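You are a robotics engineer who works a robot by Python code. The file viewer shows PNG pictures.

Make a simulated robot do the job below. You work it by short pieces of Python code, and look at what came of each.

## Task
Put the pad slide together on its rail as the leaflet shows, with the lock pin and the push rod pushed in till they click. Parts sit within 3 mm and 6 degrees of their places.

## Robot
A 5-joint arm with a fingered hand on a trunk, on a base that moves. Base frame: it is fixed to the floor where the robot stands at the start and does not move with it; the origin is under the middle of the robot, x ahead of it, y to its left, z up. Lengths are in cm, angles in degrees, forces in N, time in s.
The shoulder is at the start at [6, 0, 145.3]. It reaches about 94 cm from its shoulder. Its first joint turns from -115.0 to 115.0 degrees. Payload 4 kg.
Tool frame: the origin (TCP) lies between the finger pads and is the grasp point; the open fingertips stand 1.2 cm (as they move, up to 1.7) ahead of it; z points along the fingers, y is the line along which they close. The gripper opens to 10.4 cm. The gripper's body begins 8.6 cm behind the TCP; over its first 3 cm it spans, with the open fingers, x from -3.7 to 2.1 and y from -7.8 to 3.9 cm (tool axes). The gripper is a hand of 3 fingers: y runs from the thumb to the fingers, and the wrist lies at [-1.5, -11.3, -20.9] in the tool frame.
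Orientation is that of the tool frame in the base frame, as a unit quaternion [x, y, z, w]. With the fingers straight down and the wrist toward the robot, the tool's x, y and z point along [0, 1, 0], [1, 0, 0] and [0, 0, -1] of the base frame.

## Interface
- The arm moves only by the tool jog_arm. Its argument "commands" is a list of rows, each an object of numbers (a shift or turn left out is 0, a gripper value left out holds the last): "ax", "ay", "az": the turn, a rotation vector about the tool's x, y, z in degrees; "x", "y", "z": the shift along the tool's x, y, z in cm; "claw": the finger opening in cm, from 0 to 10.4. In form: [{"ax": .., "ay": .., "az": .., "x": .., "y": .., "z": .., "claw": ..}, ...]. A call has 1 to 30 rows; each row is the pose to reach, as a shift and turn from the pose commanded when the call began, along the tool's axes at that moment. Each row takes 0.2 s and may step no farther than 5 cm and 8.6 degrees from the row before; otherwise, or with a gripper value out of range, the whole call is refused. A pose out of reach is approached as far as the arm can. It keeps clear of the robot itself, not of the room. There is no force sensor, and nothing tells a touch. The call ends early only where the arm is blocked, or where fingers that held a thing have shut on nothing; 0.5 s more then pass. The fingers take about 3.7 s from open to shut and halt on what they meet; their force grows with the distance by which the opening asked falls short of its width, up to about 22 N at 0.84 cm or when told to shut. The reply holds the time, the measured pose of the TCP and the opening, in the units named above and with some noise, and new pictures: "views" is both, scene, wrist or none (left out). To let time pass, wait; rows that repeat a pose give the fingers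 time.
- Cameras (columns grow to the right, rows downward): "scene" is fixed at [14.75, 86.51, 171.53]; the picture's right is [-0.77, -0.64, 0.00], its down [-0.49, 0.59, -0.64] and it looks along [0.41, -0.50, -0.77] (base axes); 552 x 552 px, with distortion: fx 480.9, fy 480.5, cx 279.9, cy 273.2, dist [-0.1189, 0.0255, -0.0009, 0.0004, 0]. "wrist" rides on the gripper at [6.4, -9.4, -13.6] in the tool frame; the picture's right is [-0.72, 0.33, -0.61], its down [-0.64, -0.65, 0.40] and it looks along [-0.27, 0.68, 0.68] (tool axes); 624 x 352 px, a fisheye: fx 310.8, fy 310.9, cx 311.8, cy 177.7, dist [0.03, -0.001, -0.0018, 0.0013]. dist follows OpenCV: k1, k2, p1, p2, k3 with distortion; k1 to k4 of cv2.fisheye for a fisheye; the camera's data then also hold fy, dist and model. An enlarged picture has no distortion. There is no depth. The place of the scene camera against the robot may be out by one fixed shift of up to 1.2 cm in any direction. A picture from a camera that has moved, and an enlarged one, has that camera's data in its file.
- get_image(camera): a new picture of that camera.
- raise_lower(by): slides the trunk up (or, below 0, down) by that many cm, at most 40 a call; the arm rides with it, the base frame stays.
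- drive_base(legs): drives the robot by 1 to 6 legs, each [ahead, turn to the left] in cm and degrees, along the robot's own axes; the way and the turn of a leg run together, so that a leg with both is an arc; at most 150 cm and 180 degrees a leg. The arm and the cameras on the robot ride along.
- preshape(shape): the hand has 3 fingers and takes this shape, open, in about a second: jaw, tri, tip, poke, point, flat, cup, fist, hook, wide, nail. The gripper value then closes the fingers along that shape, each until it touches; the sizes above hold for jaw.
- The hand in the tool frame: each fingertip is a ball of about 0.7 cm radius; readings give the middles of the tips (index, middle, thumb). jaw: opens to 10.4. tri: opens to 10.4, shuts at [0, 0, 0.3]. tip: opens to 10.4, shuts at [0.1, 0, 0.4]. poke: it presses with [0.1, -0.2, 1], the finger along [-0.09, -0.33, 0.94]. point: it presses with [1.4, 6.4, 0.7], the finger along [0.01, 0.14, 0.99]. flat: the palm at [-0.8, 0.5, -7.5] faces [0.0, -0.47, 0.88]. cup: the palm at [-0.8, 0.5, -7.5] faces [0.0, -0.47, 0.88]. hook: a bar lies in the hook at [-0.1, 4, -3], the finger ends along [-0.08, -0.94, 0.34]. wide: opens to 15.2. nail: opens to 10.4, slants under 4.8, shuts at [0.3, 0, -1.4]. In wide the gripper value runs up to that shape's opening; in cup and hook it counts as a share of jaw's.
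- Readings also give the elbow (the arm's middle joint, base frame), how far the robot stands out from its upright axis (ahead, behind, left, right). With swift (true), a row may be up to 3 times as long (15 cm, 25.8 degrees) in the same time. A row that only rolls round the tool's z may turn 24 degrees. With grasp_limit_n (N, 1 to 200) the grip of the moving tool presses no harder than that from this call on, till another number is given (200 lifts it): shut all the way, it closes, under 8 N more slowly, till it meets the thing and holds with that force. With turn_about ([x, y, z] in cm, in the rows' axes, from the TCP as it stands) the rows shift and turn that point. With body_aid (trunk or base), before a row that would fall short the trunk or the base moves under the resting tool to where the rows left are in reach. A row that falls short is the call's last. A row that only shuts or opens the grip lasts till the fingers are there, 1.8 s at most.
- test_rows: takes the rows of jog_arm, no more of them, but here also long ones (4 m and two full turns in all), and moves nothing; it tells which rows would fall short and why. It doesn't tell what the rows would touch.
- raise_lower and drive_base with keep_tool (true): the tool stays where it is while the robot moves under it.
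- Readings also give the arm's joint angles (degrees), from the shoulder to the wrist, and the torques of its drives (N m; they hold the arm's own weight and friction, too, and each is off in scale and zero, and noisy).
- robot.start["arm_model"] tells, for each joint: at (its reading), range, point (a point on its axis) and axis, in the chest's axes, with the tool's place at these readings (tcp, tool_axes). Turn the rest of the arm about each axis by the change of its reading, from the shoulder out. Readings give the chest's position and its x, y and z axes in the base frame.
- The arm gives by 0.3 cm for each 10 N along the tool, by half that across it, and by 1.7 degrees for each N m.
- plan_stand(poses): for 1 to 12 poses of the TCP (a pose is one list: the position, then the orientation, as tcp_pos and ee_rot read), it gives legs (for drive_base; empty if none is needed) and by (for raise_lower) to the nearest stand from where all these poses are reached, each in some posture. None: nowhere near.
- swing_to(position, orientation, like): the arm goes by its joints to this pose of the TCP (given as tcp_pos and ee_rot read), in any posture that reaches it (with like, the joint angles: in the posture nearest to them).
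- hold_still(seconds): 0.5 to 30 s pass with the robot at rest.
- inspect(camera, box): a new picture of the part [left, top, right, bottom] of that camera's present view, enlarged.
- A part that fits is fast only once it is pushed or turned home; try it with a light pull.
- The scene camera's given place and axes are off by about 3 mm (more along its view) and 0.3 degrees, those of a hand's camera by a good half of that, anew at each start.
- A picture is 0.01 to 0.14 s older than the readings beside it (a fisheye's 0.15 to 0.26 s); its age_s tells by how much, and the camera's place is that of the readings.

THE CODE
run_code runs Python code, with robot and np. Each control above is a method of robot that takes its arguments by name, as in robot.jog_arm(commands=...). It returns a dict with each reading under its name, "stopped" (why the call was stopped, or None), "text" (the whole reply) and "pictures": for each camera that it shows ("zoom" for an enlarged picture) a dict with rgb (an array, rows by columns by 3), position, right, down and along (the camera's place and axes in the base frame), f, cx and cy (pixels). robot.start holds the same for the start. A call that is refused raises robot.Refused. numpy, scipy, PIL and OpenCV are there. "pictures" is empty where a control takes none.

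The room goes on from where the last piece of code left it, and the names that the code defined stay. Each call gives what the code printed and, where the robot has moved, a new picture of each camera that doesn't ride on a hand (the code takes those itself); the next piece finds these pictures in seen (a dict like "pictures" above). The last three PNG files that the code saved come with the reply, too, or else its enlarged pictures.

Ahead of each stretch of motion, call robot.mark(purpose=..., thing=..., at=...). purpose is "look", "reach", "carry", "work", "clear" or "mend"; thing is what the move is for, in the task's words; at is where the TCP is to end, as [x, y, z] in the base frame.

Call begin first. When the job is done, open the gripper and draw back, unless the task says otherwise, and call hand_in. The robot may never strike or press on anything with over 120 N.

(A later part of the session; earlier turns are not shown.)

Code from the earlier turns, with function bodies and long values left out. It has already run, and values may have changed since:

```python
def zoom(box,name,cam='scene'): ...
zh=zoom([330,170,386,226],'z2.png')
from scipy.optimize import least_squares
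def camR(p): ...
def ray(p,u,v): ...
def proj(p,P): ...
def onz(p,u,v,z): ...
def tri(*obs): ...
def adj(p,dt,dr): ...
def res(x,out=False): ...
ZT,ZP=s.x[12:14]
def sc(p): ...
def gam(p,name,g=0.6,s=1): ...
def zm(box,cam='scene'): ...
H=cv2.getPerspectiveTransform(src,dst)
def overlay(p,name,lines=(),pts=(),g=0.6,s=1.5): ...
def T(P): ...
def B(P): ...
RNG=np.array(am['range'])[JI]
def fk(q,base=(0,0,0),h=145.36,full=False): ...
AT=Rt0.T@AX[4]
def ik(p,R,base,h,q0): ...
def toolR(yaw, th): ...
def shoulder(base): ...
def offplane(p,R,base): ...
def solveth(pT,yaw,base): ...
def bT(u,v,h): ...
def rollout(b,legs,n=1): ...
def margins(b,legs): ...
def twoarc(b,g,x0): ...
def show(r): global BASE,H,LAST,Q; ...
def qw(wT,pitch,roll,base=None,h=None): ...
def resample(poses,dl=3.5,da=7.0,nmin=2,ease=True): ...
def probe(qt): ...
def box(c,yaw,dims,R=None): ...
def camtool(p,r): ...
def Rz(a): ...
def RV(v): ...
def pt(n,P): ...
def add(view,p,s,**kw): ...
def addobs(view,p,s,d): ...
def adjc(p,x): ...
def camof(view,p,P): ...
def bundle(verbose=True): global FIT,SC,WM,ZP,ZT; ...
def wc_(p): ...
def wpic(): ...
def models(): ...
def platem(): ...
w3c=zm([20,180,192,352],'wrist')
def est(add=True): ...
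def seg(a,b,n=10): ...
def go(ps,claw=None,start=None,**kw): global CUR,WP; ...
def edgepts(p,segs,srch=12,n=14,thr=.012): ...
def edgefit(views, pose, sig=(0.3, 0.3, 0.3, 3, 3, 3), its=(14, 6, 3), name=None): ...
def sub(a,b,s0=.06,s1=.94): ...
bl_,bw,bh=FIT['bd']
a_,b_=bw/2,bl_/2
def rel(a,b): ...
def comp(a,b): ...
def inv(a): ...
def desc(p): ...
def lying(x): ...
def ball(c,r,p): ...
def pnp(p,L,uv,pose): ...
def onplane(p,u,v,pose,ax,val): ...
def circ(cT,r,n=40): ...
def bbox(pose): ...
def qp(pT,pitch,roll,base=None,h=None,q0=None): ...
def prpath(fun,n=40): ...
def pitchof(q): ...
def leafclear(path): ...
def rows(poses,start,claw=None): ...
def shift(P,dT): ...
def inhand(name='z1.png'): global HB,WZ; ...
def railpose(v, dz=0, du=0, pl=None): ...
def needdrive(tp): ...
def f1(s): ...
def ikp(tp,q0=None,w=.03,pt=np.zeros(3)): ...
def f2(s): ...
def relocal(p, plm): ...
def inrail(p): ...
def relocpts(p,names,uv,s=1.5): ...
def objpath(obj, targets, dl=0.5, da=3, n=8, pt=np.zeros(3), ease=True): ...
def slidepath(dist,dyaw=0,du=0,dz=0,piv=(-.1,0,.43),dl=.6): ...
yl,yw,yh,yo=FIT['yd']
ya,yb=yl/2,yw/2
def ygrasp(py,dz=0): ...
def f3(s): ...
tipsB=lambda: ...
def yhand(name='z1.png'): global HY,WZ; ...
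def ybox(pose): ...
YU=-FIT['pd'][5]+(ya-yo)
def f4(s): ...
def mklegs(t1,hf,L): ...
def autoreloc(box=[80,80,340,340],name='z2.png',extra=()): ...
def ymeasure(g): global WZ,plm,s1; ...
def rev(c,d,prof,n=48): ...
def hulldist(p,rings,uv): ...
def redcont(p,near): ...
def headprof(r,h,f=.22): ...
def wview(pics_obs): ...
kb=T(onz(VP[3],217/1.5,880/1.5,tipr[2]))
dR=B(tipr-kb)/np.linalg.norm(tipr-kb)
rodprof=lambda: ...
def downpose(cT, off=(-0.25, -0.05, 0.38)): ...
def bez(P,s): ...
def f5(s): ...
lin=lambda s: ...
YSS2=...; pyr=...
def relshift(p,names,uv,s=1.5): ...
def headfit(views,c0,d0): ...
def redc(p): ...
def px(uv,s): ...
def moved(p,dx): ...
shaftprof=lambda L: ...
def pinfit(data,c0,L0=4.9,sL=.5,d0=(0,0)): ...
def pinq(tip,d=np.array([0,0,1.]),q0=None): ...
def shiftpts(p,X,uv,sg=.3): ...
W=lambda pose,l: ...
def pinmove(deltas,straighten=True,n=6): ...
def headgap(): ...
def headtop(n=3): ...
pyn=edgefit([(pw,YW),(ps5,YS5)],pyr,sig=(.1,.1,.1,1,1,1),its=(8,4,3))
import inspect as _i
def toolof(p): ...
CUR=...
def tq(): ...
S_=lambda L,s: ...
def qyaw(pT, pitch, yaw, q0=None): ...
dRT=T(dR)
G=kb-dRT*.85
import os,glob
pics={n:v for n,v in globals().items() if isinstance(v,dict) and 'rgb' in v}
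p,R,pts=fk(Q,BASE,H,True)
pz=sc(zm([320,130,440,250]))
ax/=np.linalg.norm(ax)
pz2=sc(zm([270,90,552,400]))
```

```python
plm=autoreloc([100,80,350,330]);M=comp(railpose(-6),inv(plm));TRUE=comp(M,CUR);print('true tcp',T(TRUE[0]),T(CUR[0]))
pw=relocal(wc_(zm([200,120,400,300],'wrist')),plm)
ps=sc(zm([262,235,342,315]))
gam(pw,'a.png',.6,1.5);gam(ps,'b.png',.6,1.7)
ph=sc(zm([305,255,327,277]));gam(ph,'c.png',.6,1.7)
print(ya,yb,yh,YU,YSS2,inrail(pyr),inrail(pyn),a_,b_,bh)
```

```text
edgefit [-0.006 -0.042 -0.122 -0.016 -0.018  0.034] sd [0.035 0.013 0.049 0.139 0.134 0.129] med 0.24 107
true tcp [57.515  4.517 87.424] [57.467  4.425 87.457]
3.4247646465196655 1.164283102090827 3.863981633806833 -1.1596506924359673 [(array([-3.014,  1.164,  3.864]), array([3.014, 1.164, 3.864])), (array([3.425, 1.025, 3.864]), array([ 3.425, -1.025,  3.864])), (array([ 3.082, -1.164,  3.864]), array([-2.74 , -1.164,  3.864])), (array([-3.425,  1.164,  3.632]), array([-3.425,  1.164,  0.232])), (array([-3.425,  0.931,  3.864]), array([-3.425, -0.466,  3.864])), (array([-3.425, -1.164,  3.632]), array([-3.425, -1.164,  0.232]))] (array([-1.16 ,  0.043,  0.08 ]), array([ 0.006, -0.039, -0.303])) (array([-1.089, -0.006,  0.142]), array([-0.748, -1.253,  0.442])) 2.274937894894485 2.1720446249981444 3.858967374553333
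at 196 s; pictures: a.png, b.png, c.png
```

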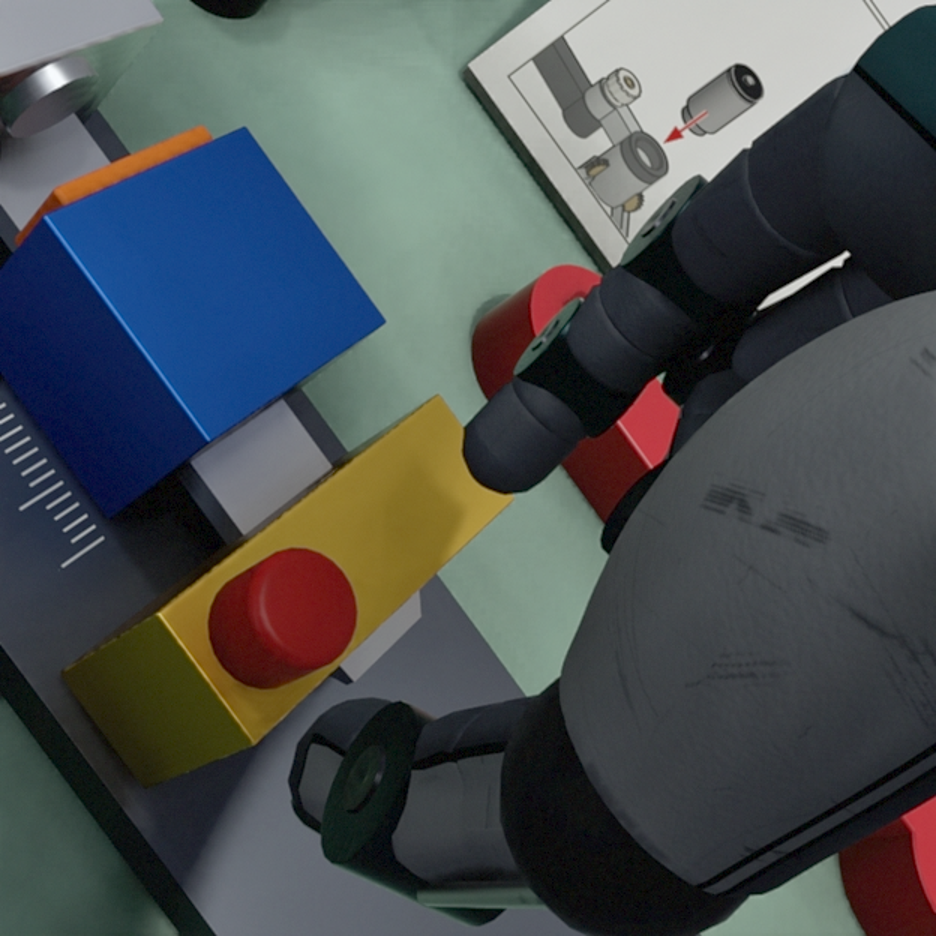

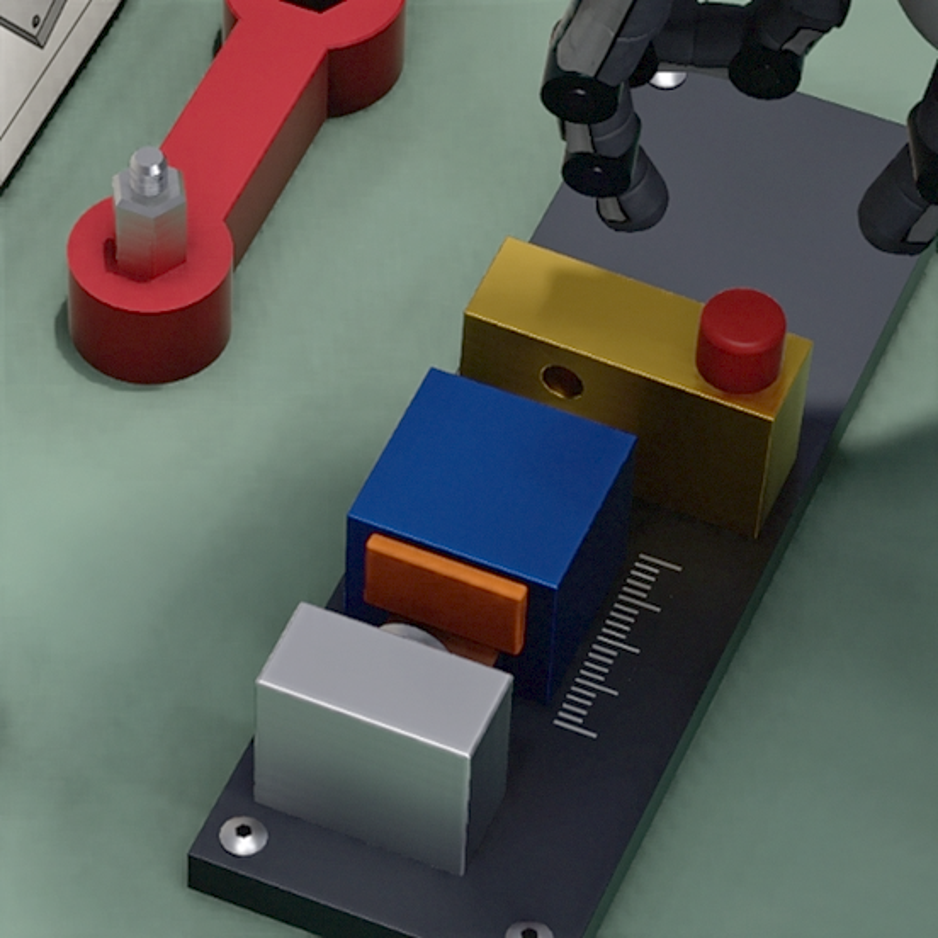

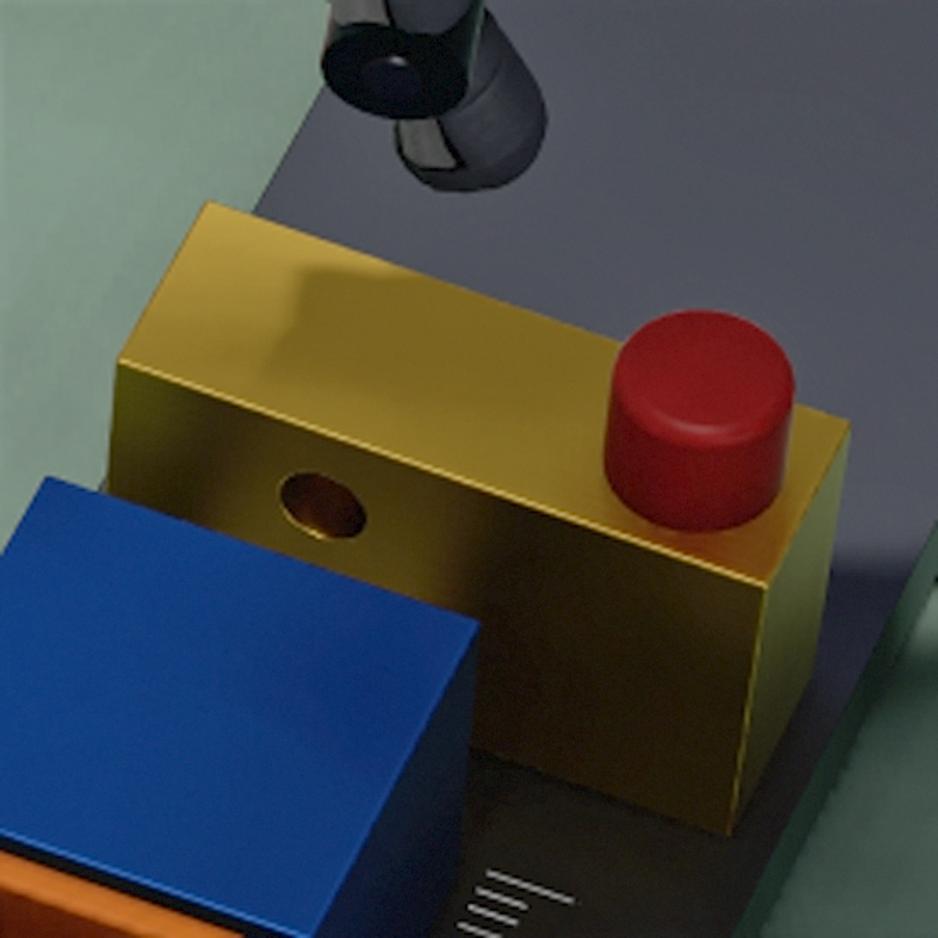

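```python
pyy=edgefit([(ph,YSS2)],railpose(0,.08,YU),sig=(.1,.1,.03,.3,.3,.7),its=(8,5,3),name=['a.png']);print(inrail(pyy))
hf=onplane(ph,*S_([(322.5,506)],1.7)[0],pyy,1,yb);print('hole in yellow',hf,'in rail',rel(railpose(0),(pyy[0]+pyy[1]@hf,pyy[1]))[0])
# stud
rc=onz(ps,*S_([(151,252)],1.7)[0],80.4);print('ring',T(rc))
o,d=ray(ps,*S_([(148,156)],1.7)[0]);t=((rc-o)[:2]@d[:2])/(d[:2]@d[:2]);print('stud top',T(o+t*d))
for uv in [(353,682),(421,617),(419,593),(339,665),(283,397),(190,460)]:
    print(onplane(pw,*S_([uv],1.5)[0],railpose(0),2,1.621),onplane(pw,*S_([uv],1.5)[0],railpose(0),2,1.188))
print(FIT['pd'])
```

```text
edgefit [ 0.021 -0.043  0.016 -0.288 -0.461 -0.847] sd [0.014 0.032 0.029 0.259 0.209 0.225] med 0.78 72
(array([-1.138, -0.043,  0.096]), array([-0.288, -0.461, -0.847]))
hole in yellow [1.144 1.164 2.786] in rail [0.001 1.119 2.885]
ring [70.747  5.027 80.4  ]
stud top [70.783  5.044 83.435]
[-1.158 -2.052  1.621] [-0.879 -2.143  1.188]
[ 0.838 -2.078  1.621] [ 1.161 -2.169  1.188]
[ 1.125 -1.725  1.621] [ 1.454 -1.809  1.188]
[-1.184 -1.662  1.621] [-0.905 -1.745  1.188]
[1.248 2.75  1.621] [1.579 2.762 1.188]
[-1.169  2.765  1.621] [-0.889  2.777  1.188]
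[ 1.164  2.968  4.984 13.478 11.491  3.41   1.587  1.188  1.621]
at 196 s; pictures: a.png
```

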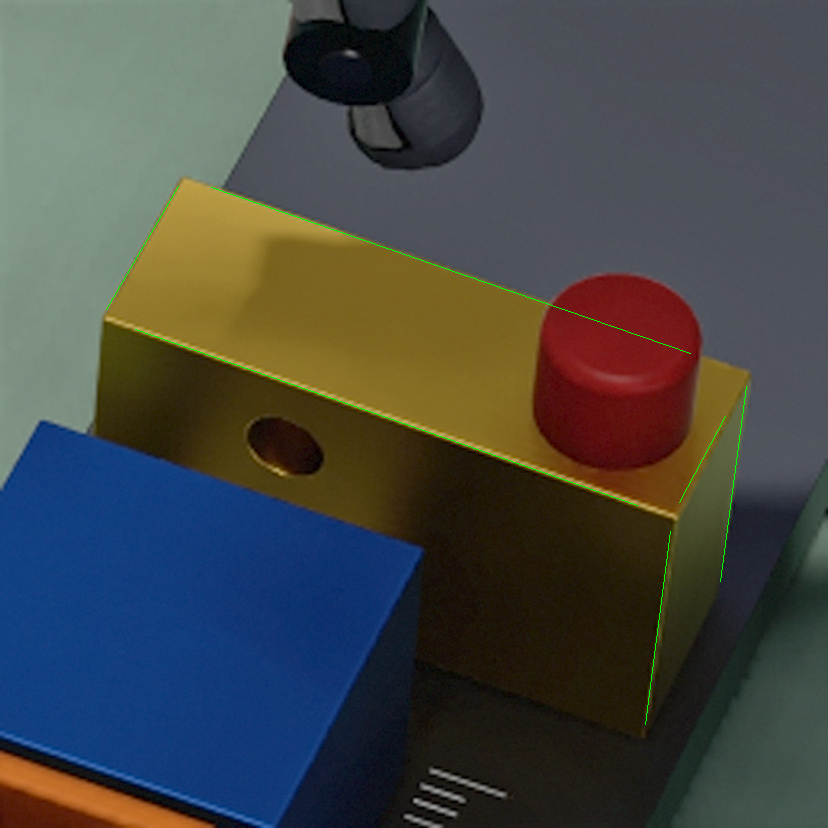

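```python
G=kb-dRT*1.0
qg=qyaw(G,90,96.3);Rg=fk(qg,BASE,H)[1];KT=np.array([.08,0,.27])
Gt=G-T(Rg@KT);Hv=Gt-T(Rg[:,2])*3.6;print(Gt,Hv)
st=fk(Q,BASE,H);p0=T(st[0]);pi0=pitchof(Q);x0=T(st[1][:,0]);yw0=np.degrees(np.arctan2(x0[1],x0[0]))
def bez(P,s):
    P=[np.array(a,float) for a in P]
    while len(P)>1:P=[a+(b-a)*s for a,b in zip(P[:-1],P[1:])]
    return P[0]
def ypath(fun,n=40):
    qs=[];q=Q
    for s in np.linspace(0,1,n+1):q=qyaw(*fun(s),q0=q);qs.append(q)
    qs=np.array(qs);print('  qmin',qs.min(0),'qmax',qs.max(0));return [fk(q,BASE,H) for q in qs]
path=ypath(lambda s:(bez([p0,p0+[1,-10,2],Hv+[1.5,3,5],Hv],s),pi0+(90-pi0)*s,yw0+(96.3-yw0)*s))
rs=resample(path,3.5,6);print(len(rs),leafclear(path));print(np.array([T(p) for p,_ in rs]).round(1))
print(robot.test_rows(commands=rows(rs,st,3.2))['text'])
```

```text
[ 59.166 -33.045  80.789] [ 61.319 -32.807  83.665]
  qmin [-96.     83.224  71.593 -65.3   -41.637] qmax [-41.658  94.242 116.71   14.165   1.1  ]
13 (np.float64(7.123179714141903), np.float64(79.17617131771364))
[[ 57.6   3.4  87.7]
 [ 57.9   0.8  88. ]
 [ 58.4  -2.6  88.3]
 [ 58.9  -6.1  88.5]
 [ 59.4  -9.5  88.5]
 [ 59.8 -12.9  88.4]
 [ 60.3 -16.4  88.2]
 [ 60.7 -19.8  87.9]
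 [ 61.1 -23.2  87.4]
 [ 61.5 -26.6  86.8]
 [ 61.6 -30.   85.7]
 [ 61.5 -32.2  84.4]
 [ 61.3 -32.8  83.7]]
every row is in reach
fingertips at the last pose, as now bent (base frame): [[69.6, -15.0, 81.5], [70.6, -15.6, 87.4], [65.7, -16.6, 84.8]]
at 196 s; pictures: scene
```

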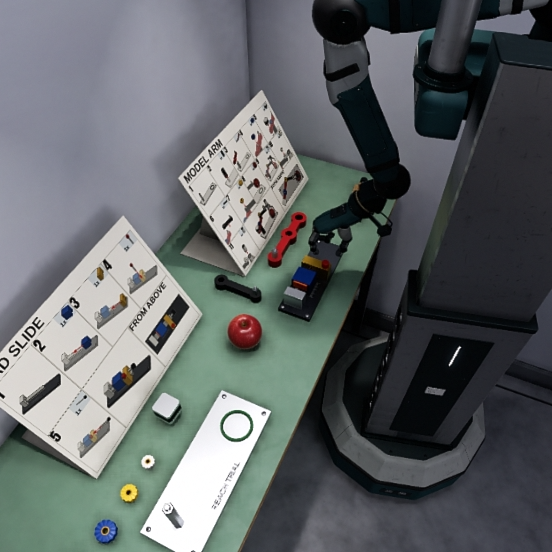

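```python
robot.mark(purpose='reach',thing='push rod',at=[float(v) for v in B(Gt)])
r=go(rs,claw=3.2,start=st)
pw=wc_(zm([150,130,380,350],'wrist'));ps=sc(zm([335,160,395,220]))
RK=B(kb)
overlay(pw,'a.png',rev(RK,dR,rodprof()),s=1.5);overlay(ps,'b.png',rev(RK,dR,rodprof()),s=1.6)
```

```text
t 199.0 stop None | tcpT [ 61.616 -32.989  83.31 ] fkT [ 61.572 -32.862  83.255] open 3.13 | baseT [ 26.231  -1.552 146.9  ] -76.99 [25.71, 5.16, -61.7]
  q [-41.8  95.4  69.4  15.8 -41.6] tau [ -0.46 -20.46  -2.16   0.03   0.07] tips [[-0.02, 2.28, 0.35], [-0.86, -0.35, -4.71], [-0.05, -2.37, 0.31]] yT [ 0.788  0.093 -0.608] zT [-0.605 -0.063 -0.794]
["joints allow a turn about the tool's z of: [0.0, 0.0]"]
  estT [ 61.55  -33.003  83.291] y [ 0.789  0.093 -0.607] z [-0.604 -0.063 -0.795]
at 199 s; pictures: scene, a.png, b.png
```

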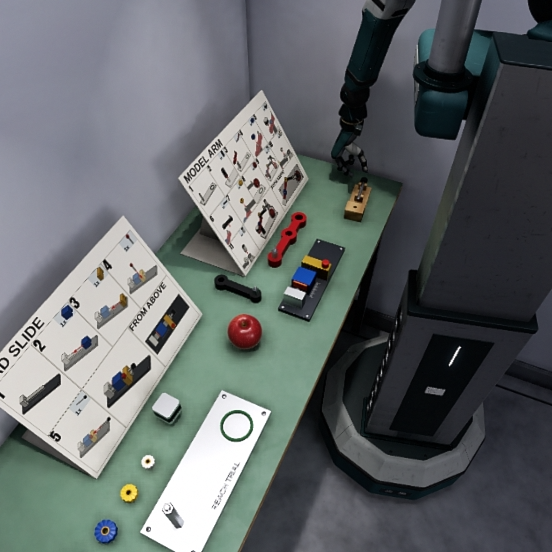

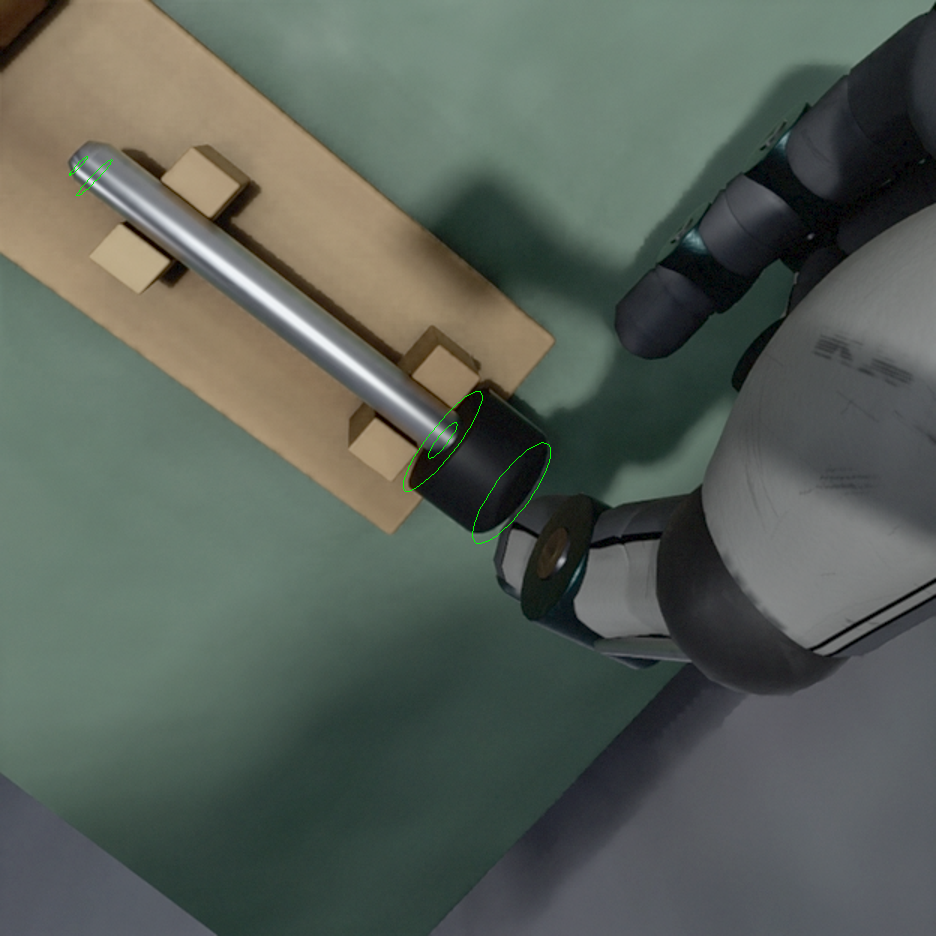

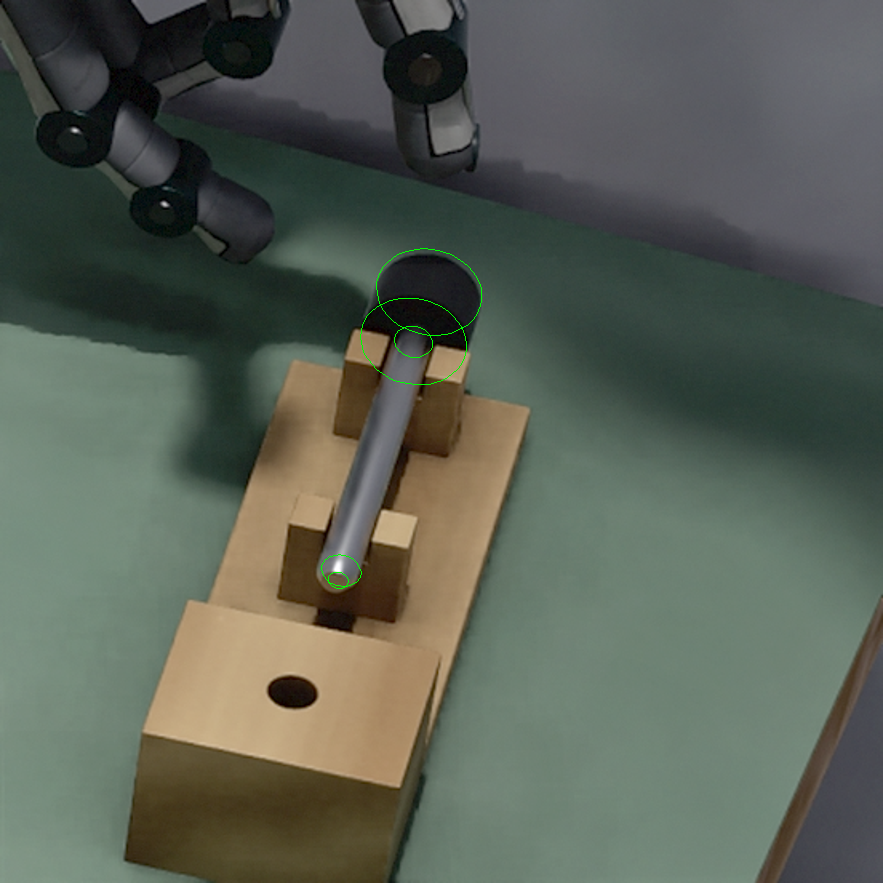

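```python
pwr=wc_(zm([160,140,310,290],'wrist'));psr=sc(zm([342,162,384,204]))
gam(pwr,'a.png',.5,1.7)
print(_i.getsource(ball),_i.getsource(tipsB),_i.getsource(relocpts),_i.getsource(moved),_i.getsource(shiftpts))
overlay(psr,'b.png',[ball(psr,t) for t in tipsB()],g=.5,s=1.9)
```

```text
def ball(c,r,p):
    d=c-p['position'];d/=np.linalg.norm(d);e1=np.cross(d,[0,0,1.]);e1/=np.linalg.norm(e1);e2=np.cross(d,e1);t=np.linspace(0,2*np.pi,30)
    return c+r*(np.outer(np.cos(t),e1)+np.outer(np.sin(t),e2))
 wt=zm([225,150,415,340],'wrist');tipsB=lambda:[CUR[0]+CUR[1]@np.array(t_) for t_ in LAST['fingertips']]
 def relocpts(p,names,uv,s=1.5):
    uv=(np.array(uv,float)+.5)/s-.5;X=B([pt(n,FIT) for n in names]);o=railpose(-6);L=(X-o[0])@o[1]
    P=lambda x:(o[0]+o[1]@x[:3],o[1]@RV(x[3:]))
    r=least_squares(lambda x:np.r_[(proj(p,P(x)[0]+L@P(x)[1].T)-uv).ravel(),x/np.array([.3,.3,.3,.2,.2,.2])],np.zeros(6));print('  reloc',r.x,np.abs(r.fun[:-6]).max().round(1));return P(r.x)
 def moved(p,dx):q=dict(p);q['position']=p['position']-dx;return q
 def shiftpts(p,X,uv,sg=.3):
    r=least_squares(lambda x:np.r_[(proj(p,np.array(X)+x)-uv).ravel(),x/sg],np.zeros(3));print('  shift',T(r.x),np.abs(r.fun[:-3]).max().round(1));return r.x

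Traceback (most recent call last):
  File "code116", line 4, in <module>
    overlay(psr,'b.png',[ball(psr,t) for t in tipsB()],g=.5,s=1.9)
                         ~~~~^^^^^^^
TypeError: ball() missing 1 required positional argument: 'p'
at 199 s; pictures: a.png
```

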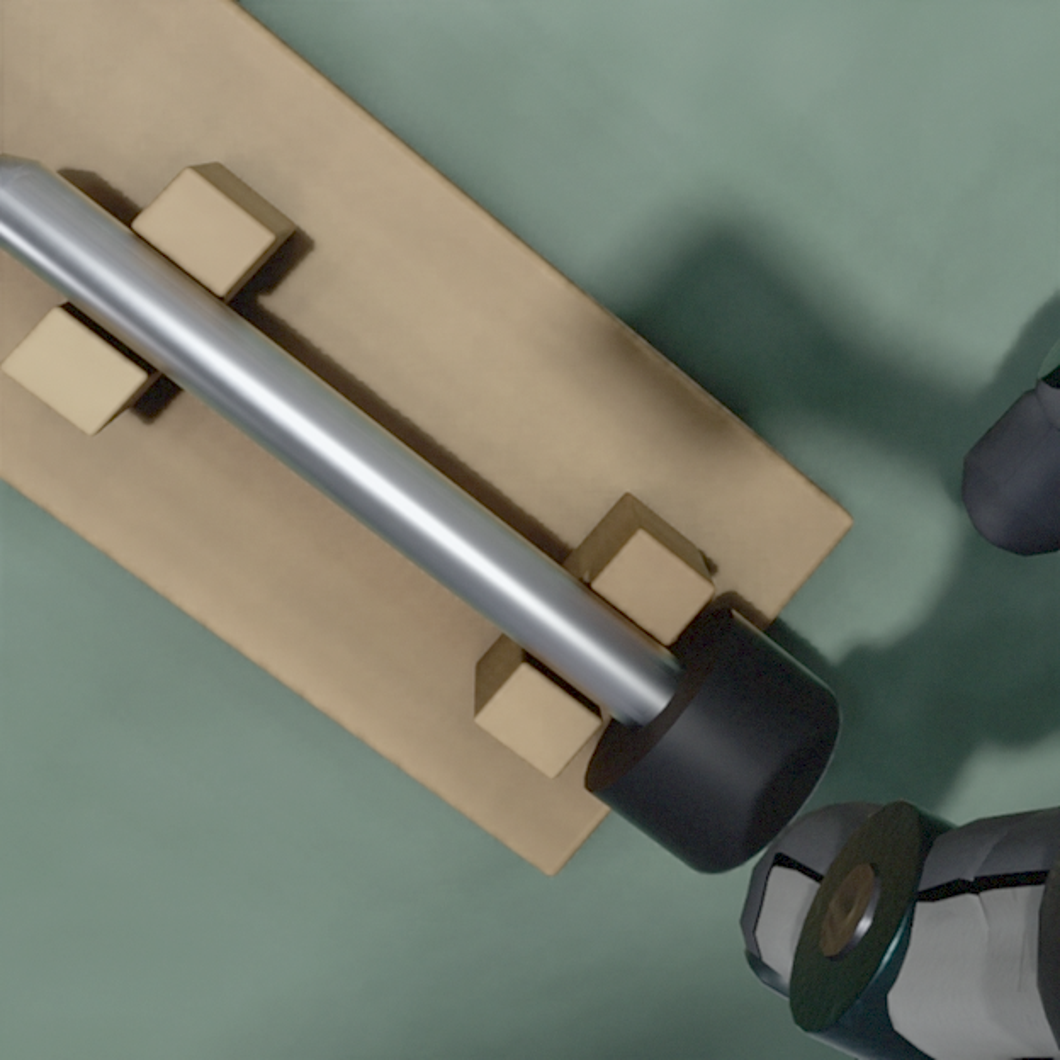

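```python
overlay(psr,'b.png',[ball(t,.7,psr) for t in tipsB()],g=.5,s=1.9)
pwf=wc_(zm([145,130,345,330],'wrist'));overlay(pwf,'a.png',[ball(t,.7,pwf) for t in tipsB()],g=.5,s=1.7)
```

```text
at 199 s; pictures: b.png, a.png
```

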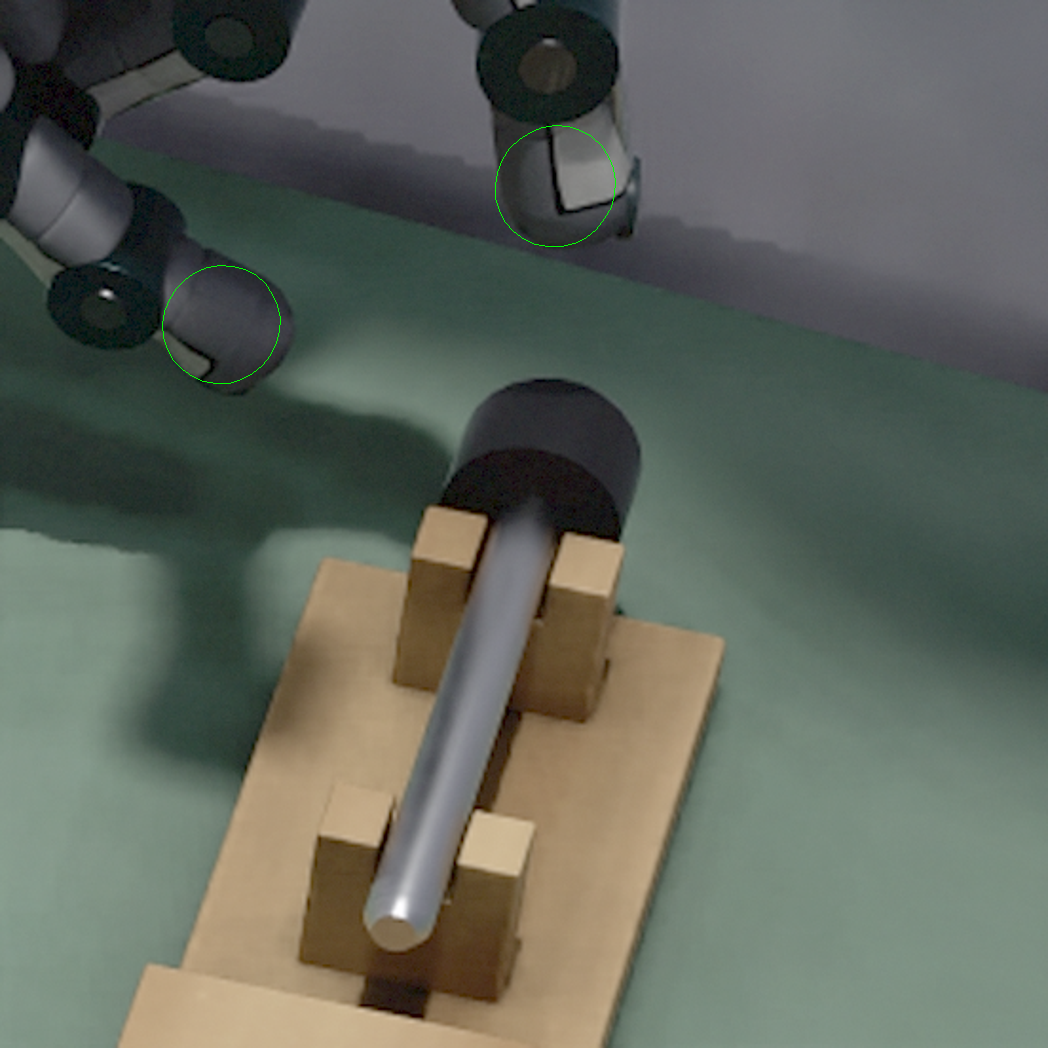

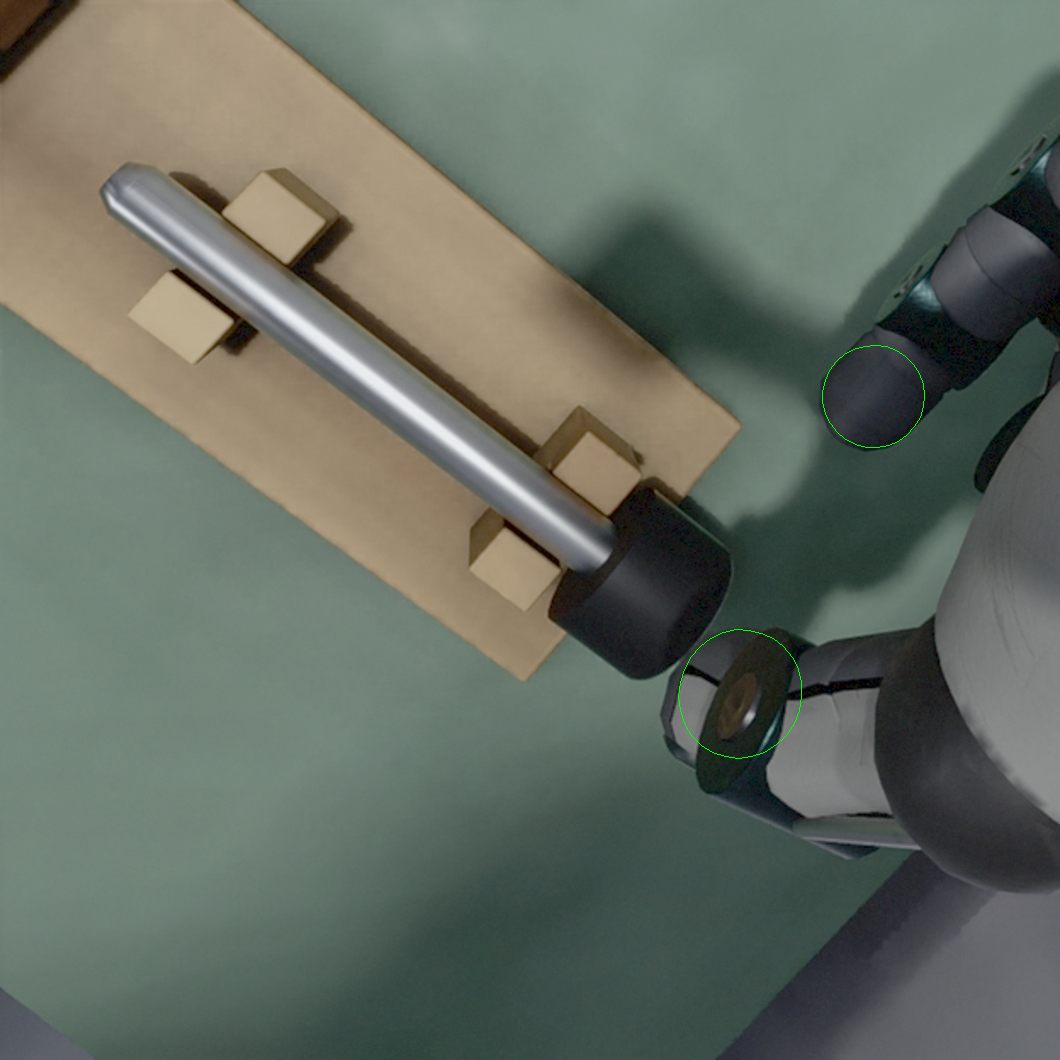

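```python
cw=S_([(741,426),(524,682),(590,431),(641,475),(609,516),(553,471),(470,566),(525,610),(560,570),(506,527),(265,171),(327,221),(287,265),(223,213),(130,316),(194,363),(235,321),(170,270),(580,405)],1.7)
cs=S_([(325,559),(724,638),(412,555),(428,506),(488,516),(473,569),(612,596),(624,544),(565,534),(550,586),(317,833),(334,784),(394,795),(378,845),(520,876),(536,822),(475,811),(458,864),(394,682)],1.9)
ft=S_([(232,331),(558,187)],1.9);TB=np.array(tipsB())[[0,2]]
wsh=S_([(170,176),(400,358),(590,510),(130,232),(350,400),(540,548),(101,191),(125,164)],1.7);wkn=S_([(549,612),(652,489),(590,652),(700,528),(731,575),(700,638),(640,679),(566,570),(622,503)],1.7)
ssh=S_([(365,915),(434,920),(425,735),(494,735),(398,951)],1.9);skn=S_([(548,378),(641,462),(452,470),(630,510)],1.9);stip=S_([(395,932)],1.9)
def dirT(yaw,el):return B([np.cos(np.radians(yaw))*np.cos(np.radians(el)),np.sin(np.radians(yaw))*np.cos(np.radians(el)),np.sin(np.radians(el))])
def shp(L,r=.39):return [(0,r),(L-.3,r),(L,r-.14)]
def knp(R,K,f=.3):return [(0,R)]+[(-K+f-f*np.sin(a),R-f+f*np.cos(a)) for a in np.linspace(0,np.pi/2,5)]
X0=np.array([tri((pwf,*a),(psr,*b))[0] for a,b in zip(cw,cs)])
def f(x):
    dl=x[:3];pw_=moved(pwf,-dl);c=RK+x[3:6];d=dirT(x[6],x[7]);X=x[12:].reshape(-1,3)
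    return np.r_[(proj(pw_,X)-cw).ravel(),(proj(psr,X)-cs).ravel(),(proj(psr,TB+dl)-ft).ravel()/2.5,dl/.2,x[7]/.3,
      hulldist(pw_,rev(c,d,shp(x[8],x[11])),wsh),hulldist(pw_,rev(c,d,knp(x[9],x[10])),wkn),hulldist(psr,rev(c,d,shp(x[8],x[11])),ssh),hulldist(psr,rev(c,d,knp(x[9],x[10])),skn),(proj(psr,c+d*x[8])-stip).ravel()]
s=least_squares(f,np.r_[np.zeros(6),96.3,0,7.65,1.08,1.65,.39,X0.ravel()]);x=s.x
print('dl',T(x[:3]),'knob',T(RK+x[3:6]),x[6:12],'sd',np.sqrt(np.diag(np.linalg.inv(s.jac.T@s.jac)))[:12],'res',np.abs(s.fun).max(),s.fun.std())
XS=x[12:].reshape(-1,3);print(T(XS))
RK2=RK+x[3:6];dR2=dirT(x[6],x[7]);LR2,KR,KL,RR=x[8:12]
TRUE=(CUR[0]+x[:3],CUR[1]);print('knob front in tool',TRUE[1].T@(RK2-TRUE[0]),'dir',TRUE[1].T@dR2)
overlay(moved(pwf,-x[:3]),'a.png',rev(RK2,dR2,shp(LR2,RR))+rev(RK2,dR2,knp(KR,KL)),s=1.6);overlay(psr,'b.png',rev(RK2,dR2,shp(LR2,RR))+rev(RK2,dR2,knp(KR,KL))+[ball(t+x[:3],.7,psr) for t in TB],s=1.6)
```

```text
dl [-0.141 -0.026 -0.018] knob [ 58.86  -32.022  80.627] [95.674 -0.1    7.79   1.085  1.595  0.398] sd [0.075 0.141 0.118 0.074 0.148 0.133 0.088 0.21  0.028 0.01  0.025 0.007] res 1.9408413699560925 0.5162703922168256
[[ 61.412 -32.637  78.76 ]
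 [ 56.51  -33.114  78.808]
 [ 59.936 -30.642  80.794]
 [ 60.016 -31.564  80.826]
 [ 59.317 -31.673  80.822]
 [ 59.208 -30.699  80.778]
 [ 57.565 -30.87   80.777]
 [ 57.674 -31.798  80.842]
 [ 58.369 -31.737  80.813]
 [ 58.271 -30.812  80.747]
 [ 59.406 -25.373  80.79 ]
 [ 59.499 -26.319  80.763]
 [ 58.781 -26.396  80.783]
 [ 58.689 -25.427  80.814]
 [ 57.03  -25.624  80.764]
 [ 57.137 -26.55   80.816]
 [ 57.842 -26.493  80.787]
 [ 57.75  -25.524  80.774]
 [ 59.922 -30.653  78.849]]
knob front in tool [ 1.267 -0.313  3.579] dir [ 1.     0.015 -0.001]
at 199 s; pictures: a.png, b.png
```

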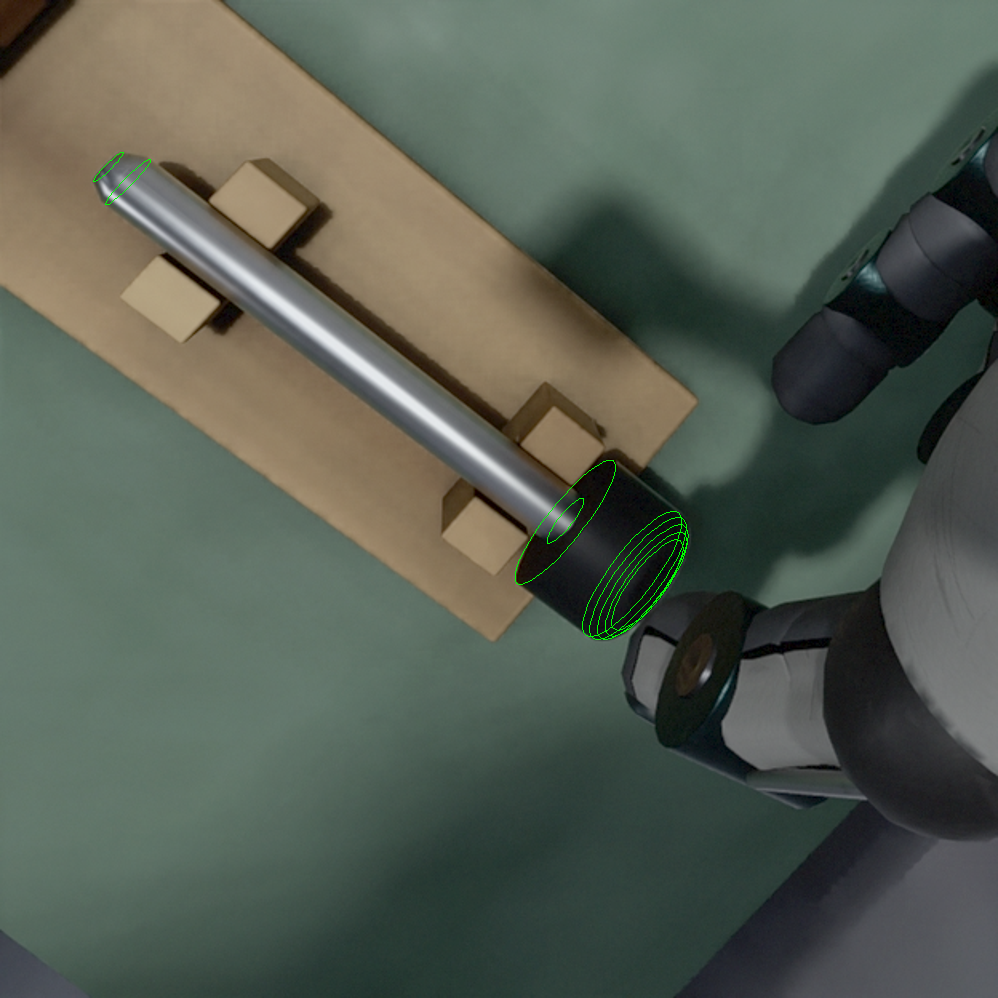

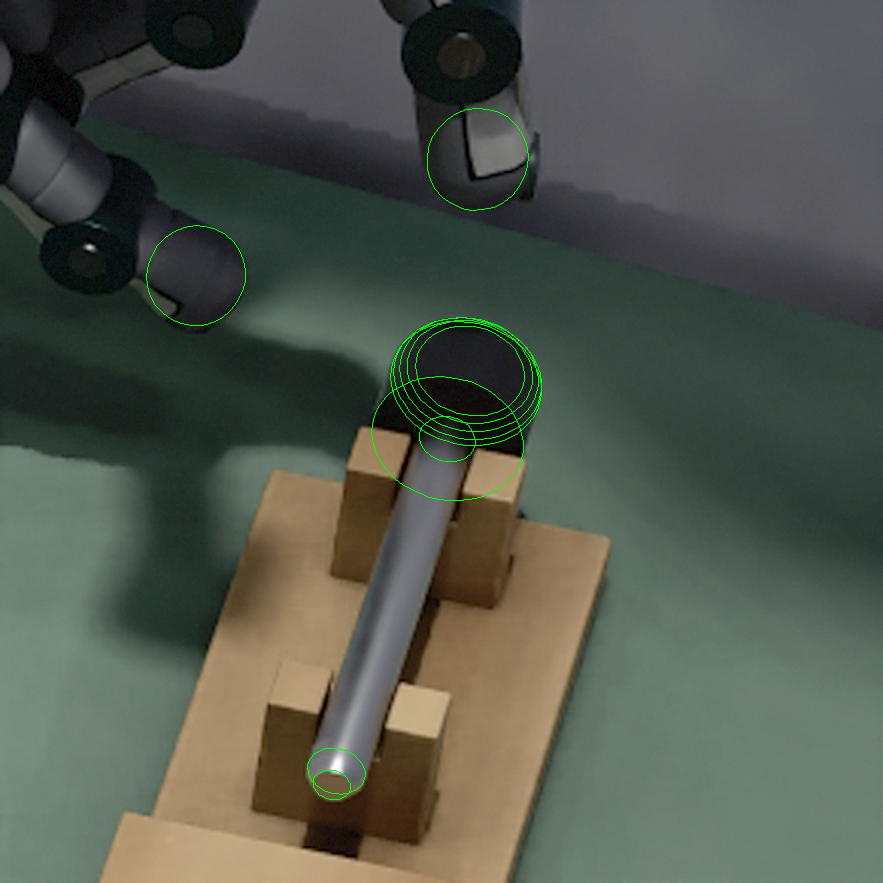

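```python
st=fk(Q,BASE,H)
def yawof(R):x_=T(R[:,0]);return np.degrees(np.arctan2(x_[1],x_[0]))
Kst=st[0]+st[1]@(TRUE[1].T@(RK2-TRUE[0]));dst=T(st[1]@(TRUE[1].T@dR2));ywt=np.degrees(np.arctan2(dst[1],dst[0]))
Rg=fk(qyaw(Gt,90,ywt),BASE,H)[1]
pe=T(Kst-Rg@np.array([.98,.05,1.25]));p0=T(st[0]);pi0=pitchof(Q);yw0=yawof(st[1]);print(p0,pe,pi0,yw0,ywt)
path=ypath(lambda s:(p0+(pe-p0)*s,pi0+(90-pi0)*s,yw0+(ywt-yw0)*s),10)
r=go(resample(path,.7,3),claw=2.7,start=st)
pwf=wc_(zm([145,130,345,330],'wrist'));psr=sc(zm([342,162,384,204]))
RL=lambda c,d:rev(c,d,shp(LR2,RR))+rev(c,d,knp(KR,KL))[:2]
overlay(pwf,'a.png',RL(RK2,dR2),XS,g=.5,s=1.7);overlay(psr,'b.png',[ball(t,.7,psr) for t in tipsB()],g=.5,s=1.9)
```

```text
[ 61.572 -32.862  83.255] [ 59.826 -32.76   81.641] 90.60000000000002 96.4037017567341 95.66238785573785
  qmin [-41.8    95.4    69.4    12.679 -42.103] qmax [-40.554  97.187  70.134  15.8   -41.6  ]
t 200.2 stop None | tcpT [ 59.736 -32.893  81.86 ] fkT [ 59.821 -32.816  81.664] open 2.81 | baseT [ 26.233  -1.542 146.9  ] -76.99 [25.71, 5.16, -61.7]
  q [-40.5  97.2  70.   12.9 -42.4] tau [  0.46 -19.16  -3.08   0.08   0.01] tips [[0.02, 2.16, 0.31], [-0.86, -0.35, -4.71], [-0.03, -2.02, 0.32]] yT [ 0.794  0.08  -0.603] zT [-0.6   -0.061 -0.798]
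["joints allow a turn about the tool's z of: [0.0, 0.0]"]
  estT [ 59.607 -32.871  81.553] y [ 0.794  0.082 -0.603] z [-0.6   -0.06  -0.798]
at 200 s; pictures: scene, a.png, b.png
```

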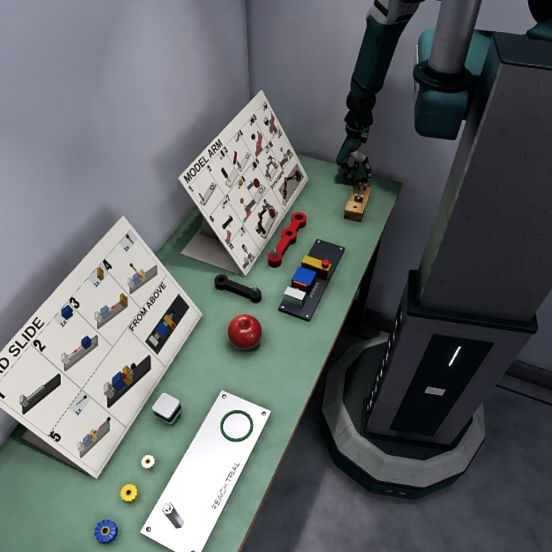

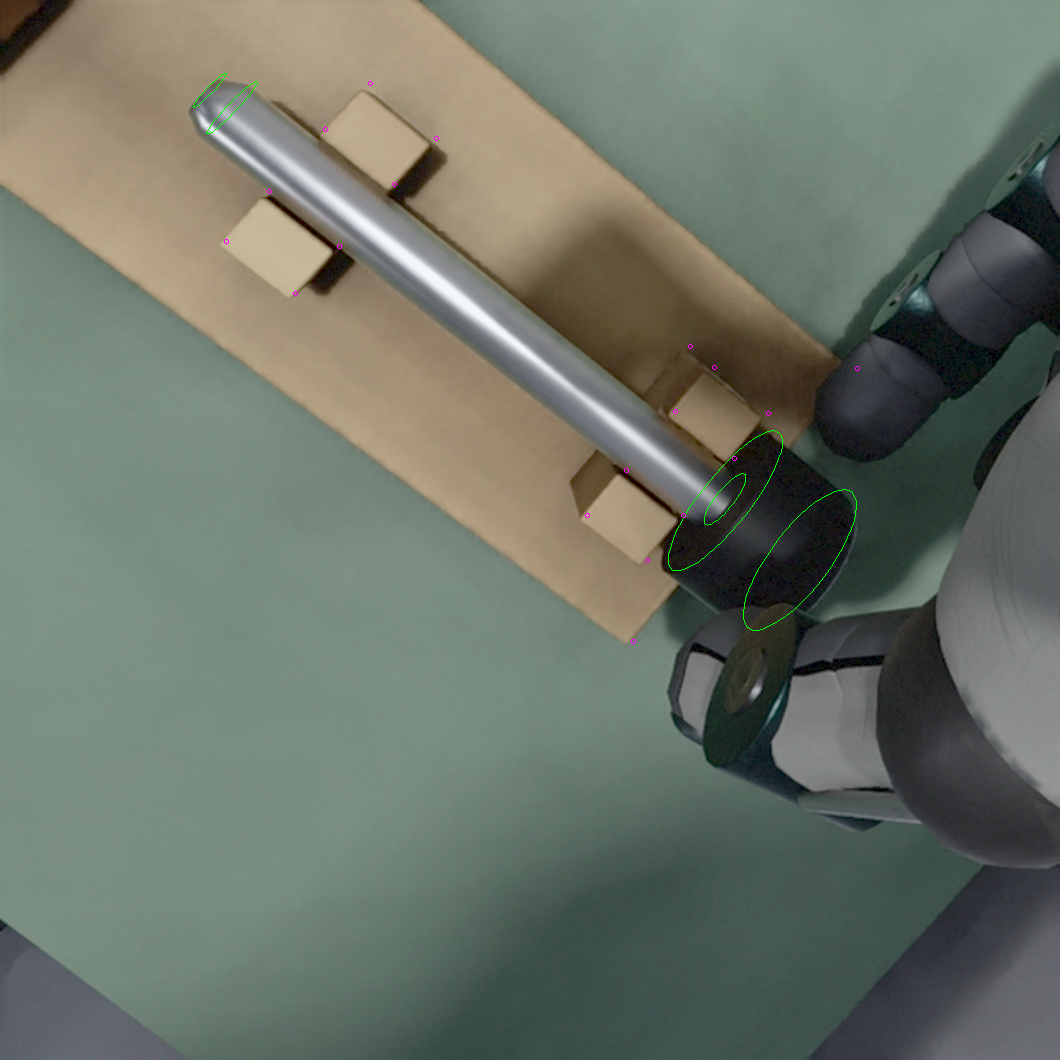

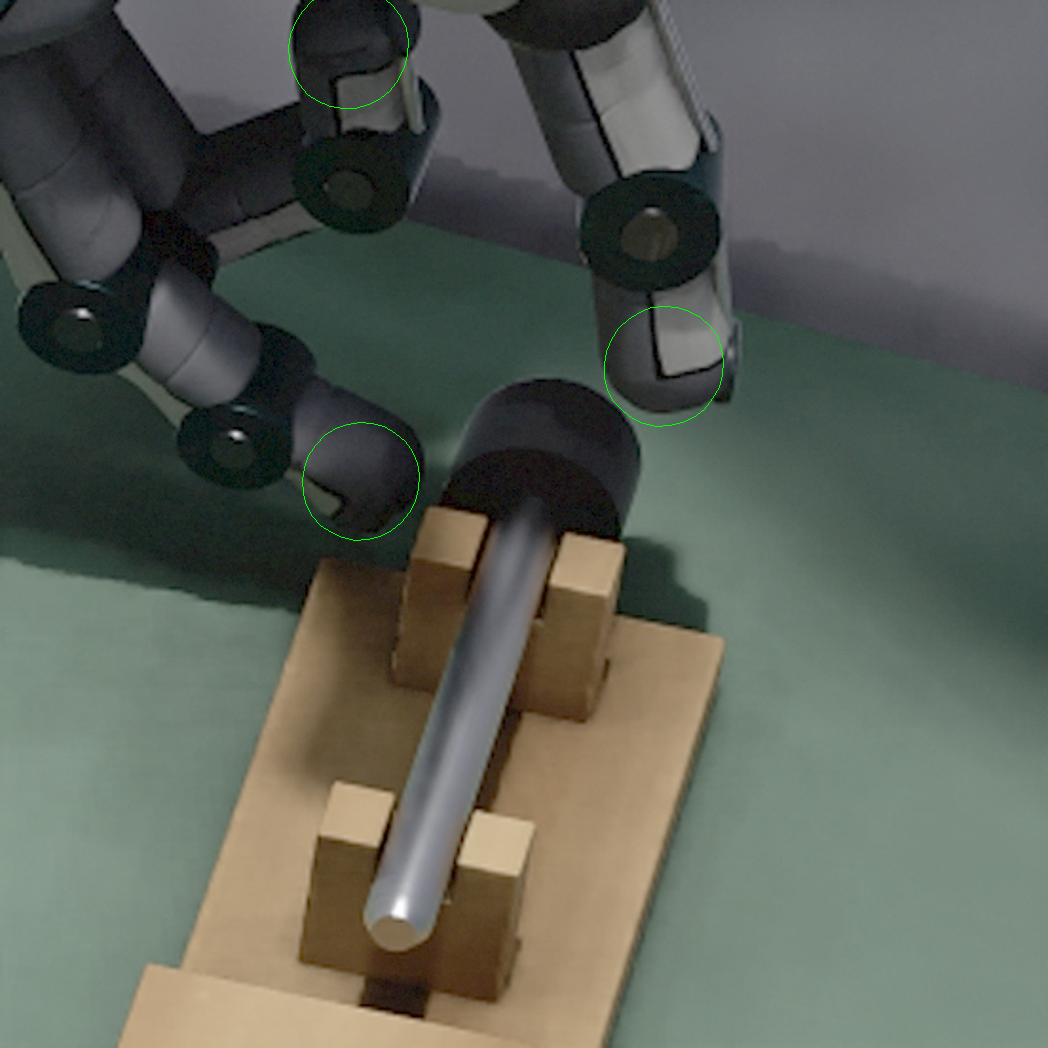

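```python
idx=[1,2,3,5,6,7,9,10,11,13,14,15,16,17,18]
uv=S_([(627,643),(708,372),(762,417),(669,413),(581,516),(641,565),(621,474),(364,90),(432,145),(319,135),(220,244),(292,297),(335,252),(265,196),(686,350)],1.7)
TB=np.array(tipsB())[[0,2]];ft=S_([(364,471),(663,352)],1.9)
s=least_squares(lambda x:np.r_[(proj(moved(pwf,-x),XS[idx])-uv).ravel(),(proj(psr,TB+x)-ft).ravel()/2.5,x/.3],np.zeros(3));print(T(s.x),np.abs(s.fun).max(),s.fun[-7:])
TRUE=(CUR[0]+s.x,CUR[1]);print('true',T(TRUE[0]),'knob front in tool',TRUE[1].T@(RK2-TRUE[0]),'dir',TRUE[1].T@dR2)
```

```text
[0.089 0.    0.119] 1.900080741196814 [-1.9    0.153 -1.036  0.929  0.285  0.078  0.396]
true [ 59.695 -32.871  81.671] knob front in tool [0.927 0.037 1.283] dir [1.    0.005 0.001]
at 200 s; pictures: none, as the robot has not moved
```

```python
mk=lambda d:(CUR[0]+CUR[1]@np.array(d),CUR[1])
ps_=[mk([-.01,0,.35]),mk([-.03,-.02,.7]),mk([-.03,-.02,.92])]+[mk([-.03,0,1.0])]*9
r=go(ps_,claw=[2.7,2.7,2.3,2.3]+[0]*8,grasp_limit_n=18)
pwf=wc_(zm([165,125,365,325],'wrist'));psr=sc(zm([342,162,384,204]))
overlay(pwf,'a.png',RL(RK2,dR2),XS,g=.5,s=1.7);overlay(psr,'b.png',[ball(t,.7,psr) for t in tipsB()],g=.5,s=1.9)
```

```text
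t 202.8 stop None | tcpT [ 59.205 -32.977  81.02 ] fkT [ 59.221 -32.96   80.98 ] open 2.01 | baseT [ 26.231  -1.552 146.9  ] -76.99 [25.71, 5.16, -61.7]
  q [-39.9  98.2  69.5  12.3 -43. ] tau [  0.36 -19.16  -2.23   0.07   0.06] tips [[0.02, 1.54, 0.32], [-0.75, -0.28, -5.81], [0.0, -1.45, 0.23]] yT [ 0.794  0.083 -0.603] zT [-0.6   -0.062 -0.798]
["joints allow a turn about the tool's z of: [0.0, 0.0]"]
  estT [ 59.157 -33.058  80.891] y [ 0.795  0.084 -0.601] z [-0.598 -0.06  -0.799]
at 203 s; pictures: scene, a.png, b.png
```

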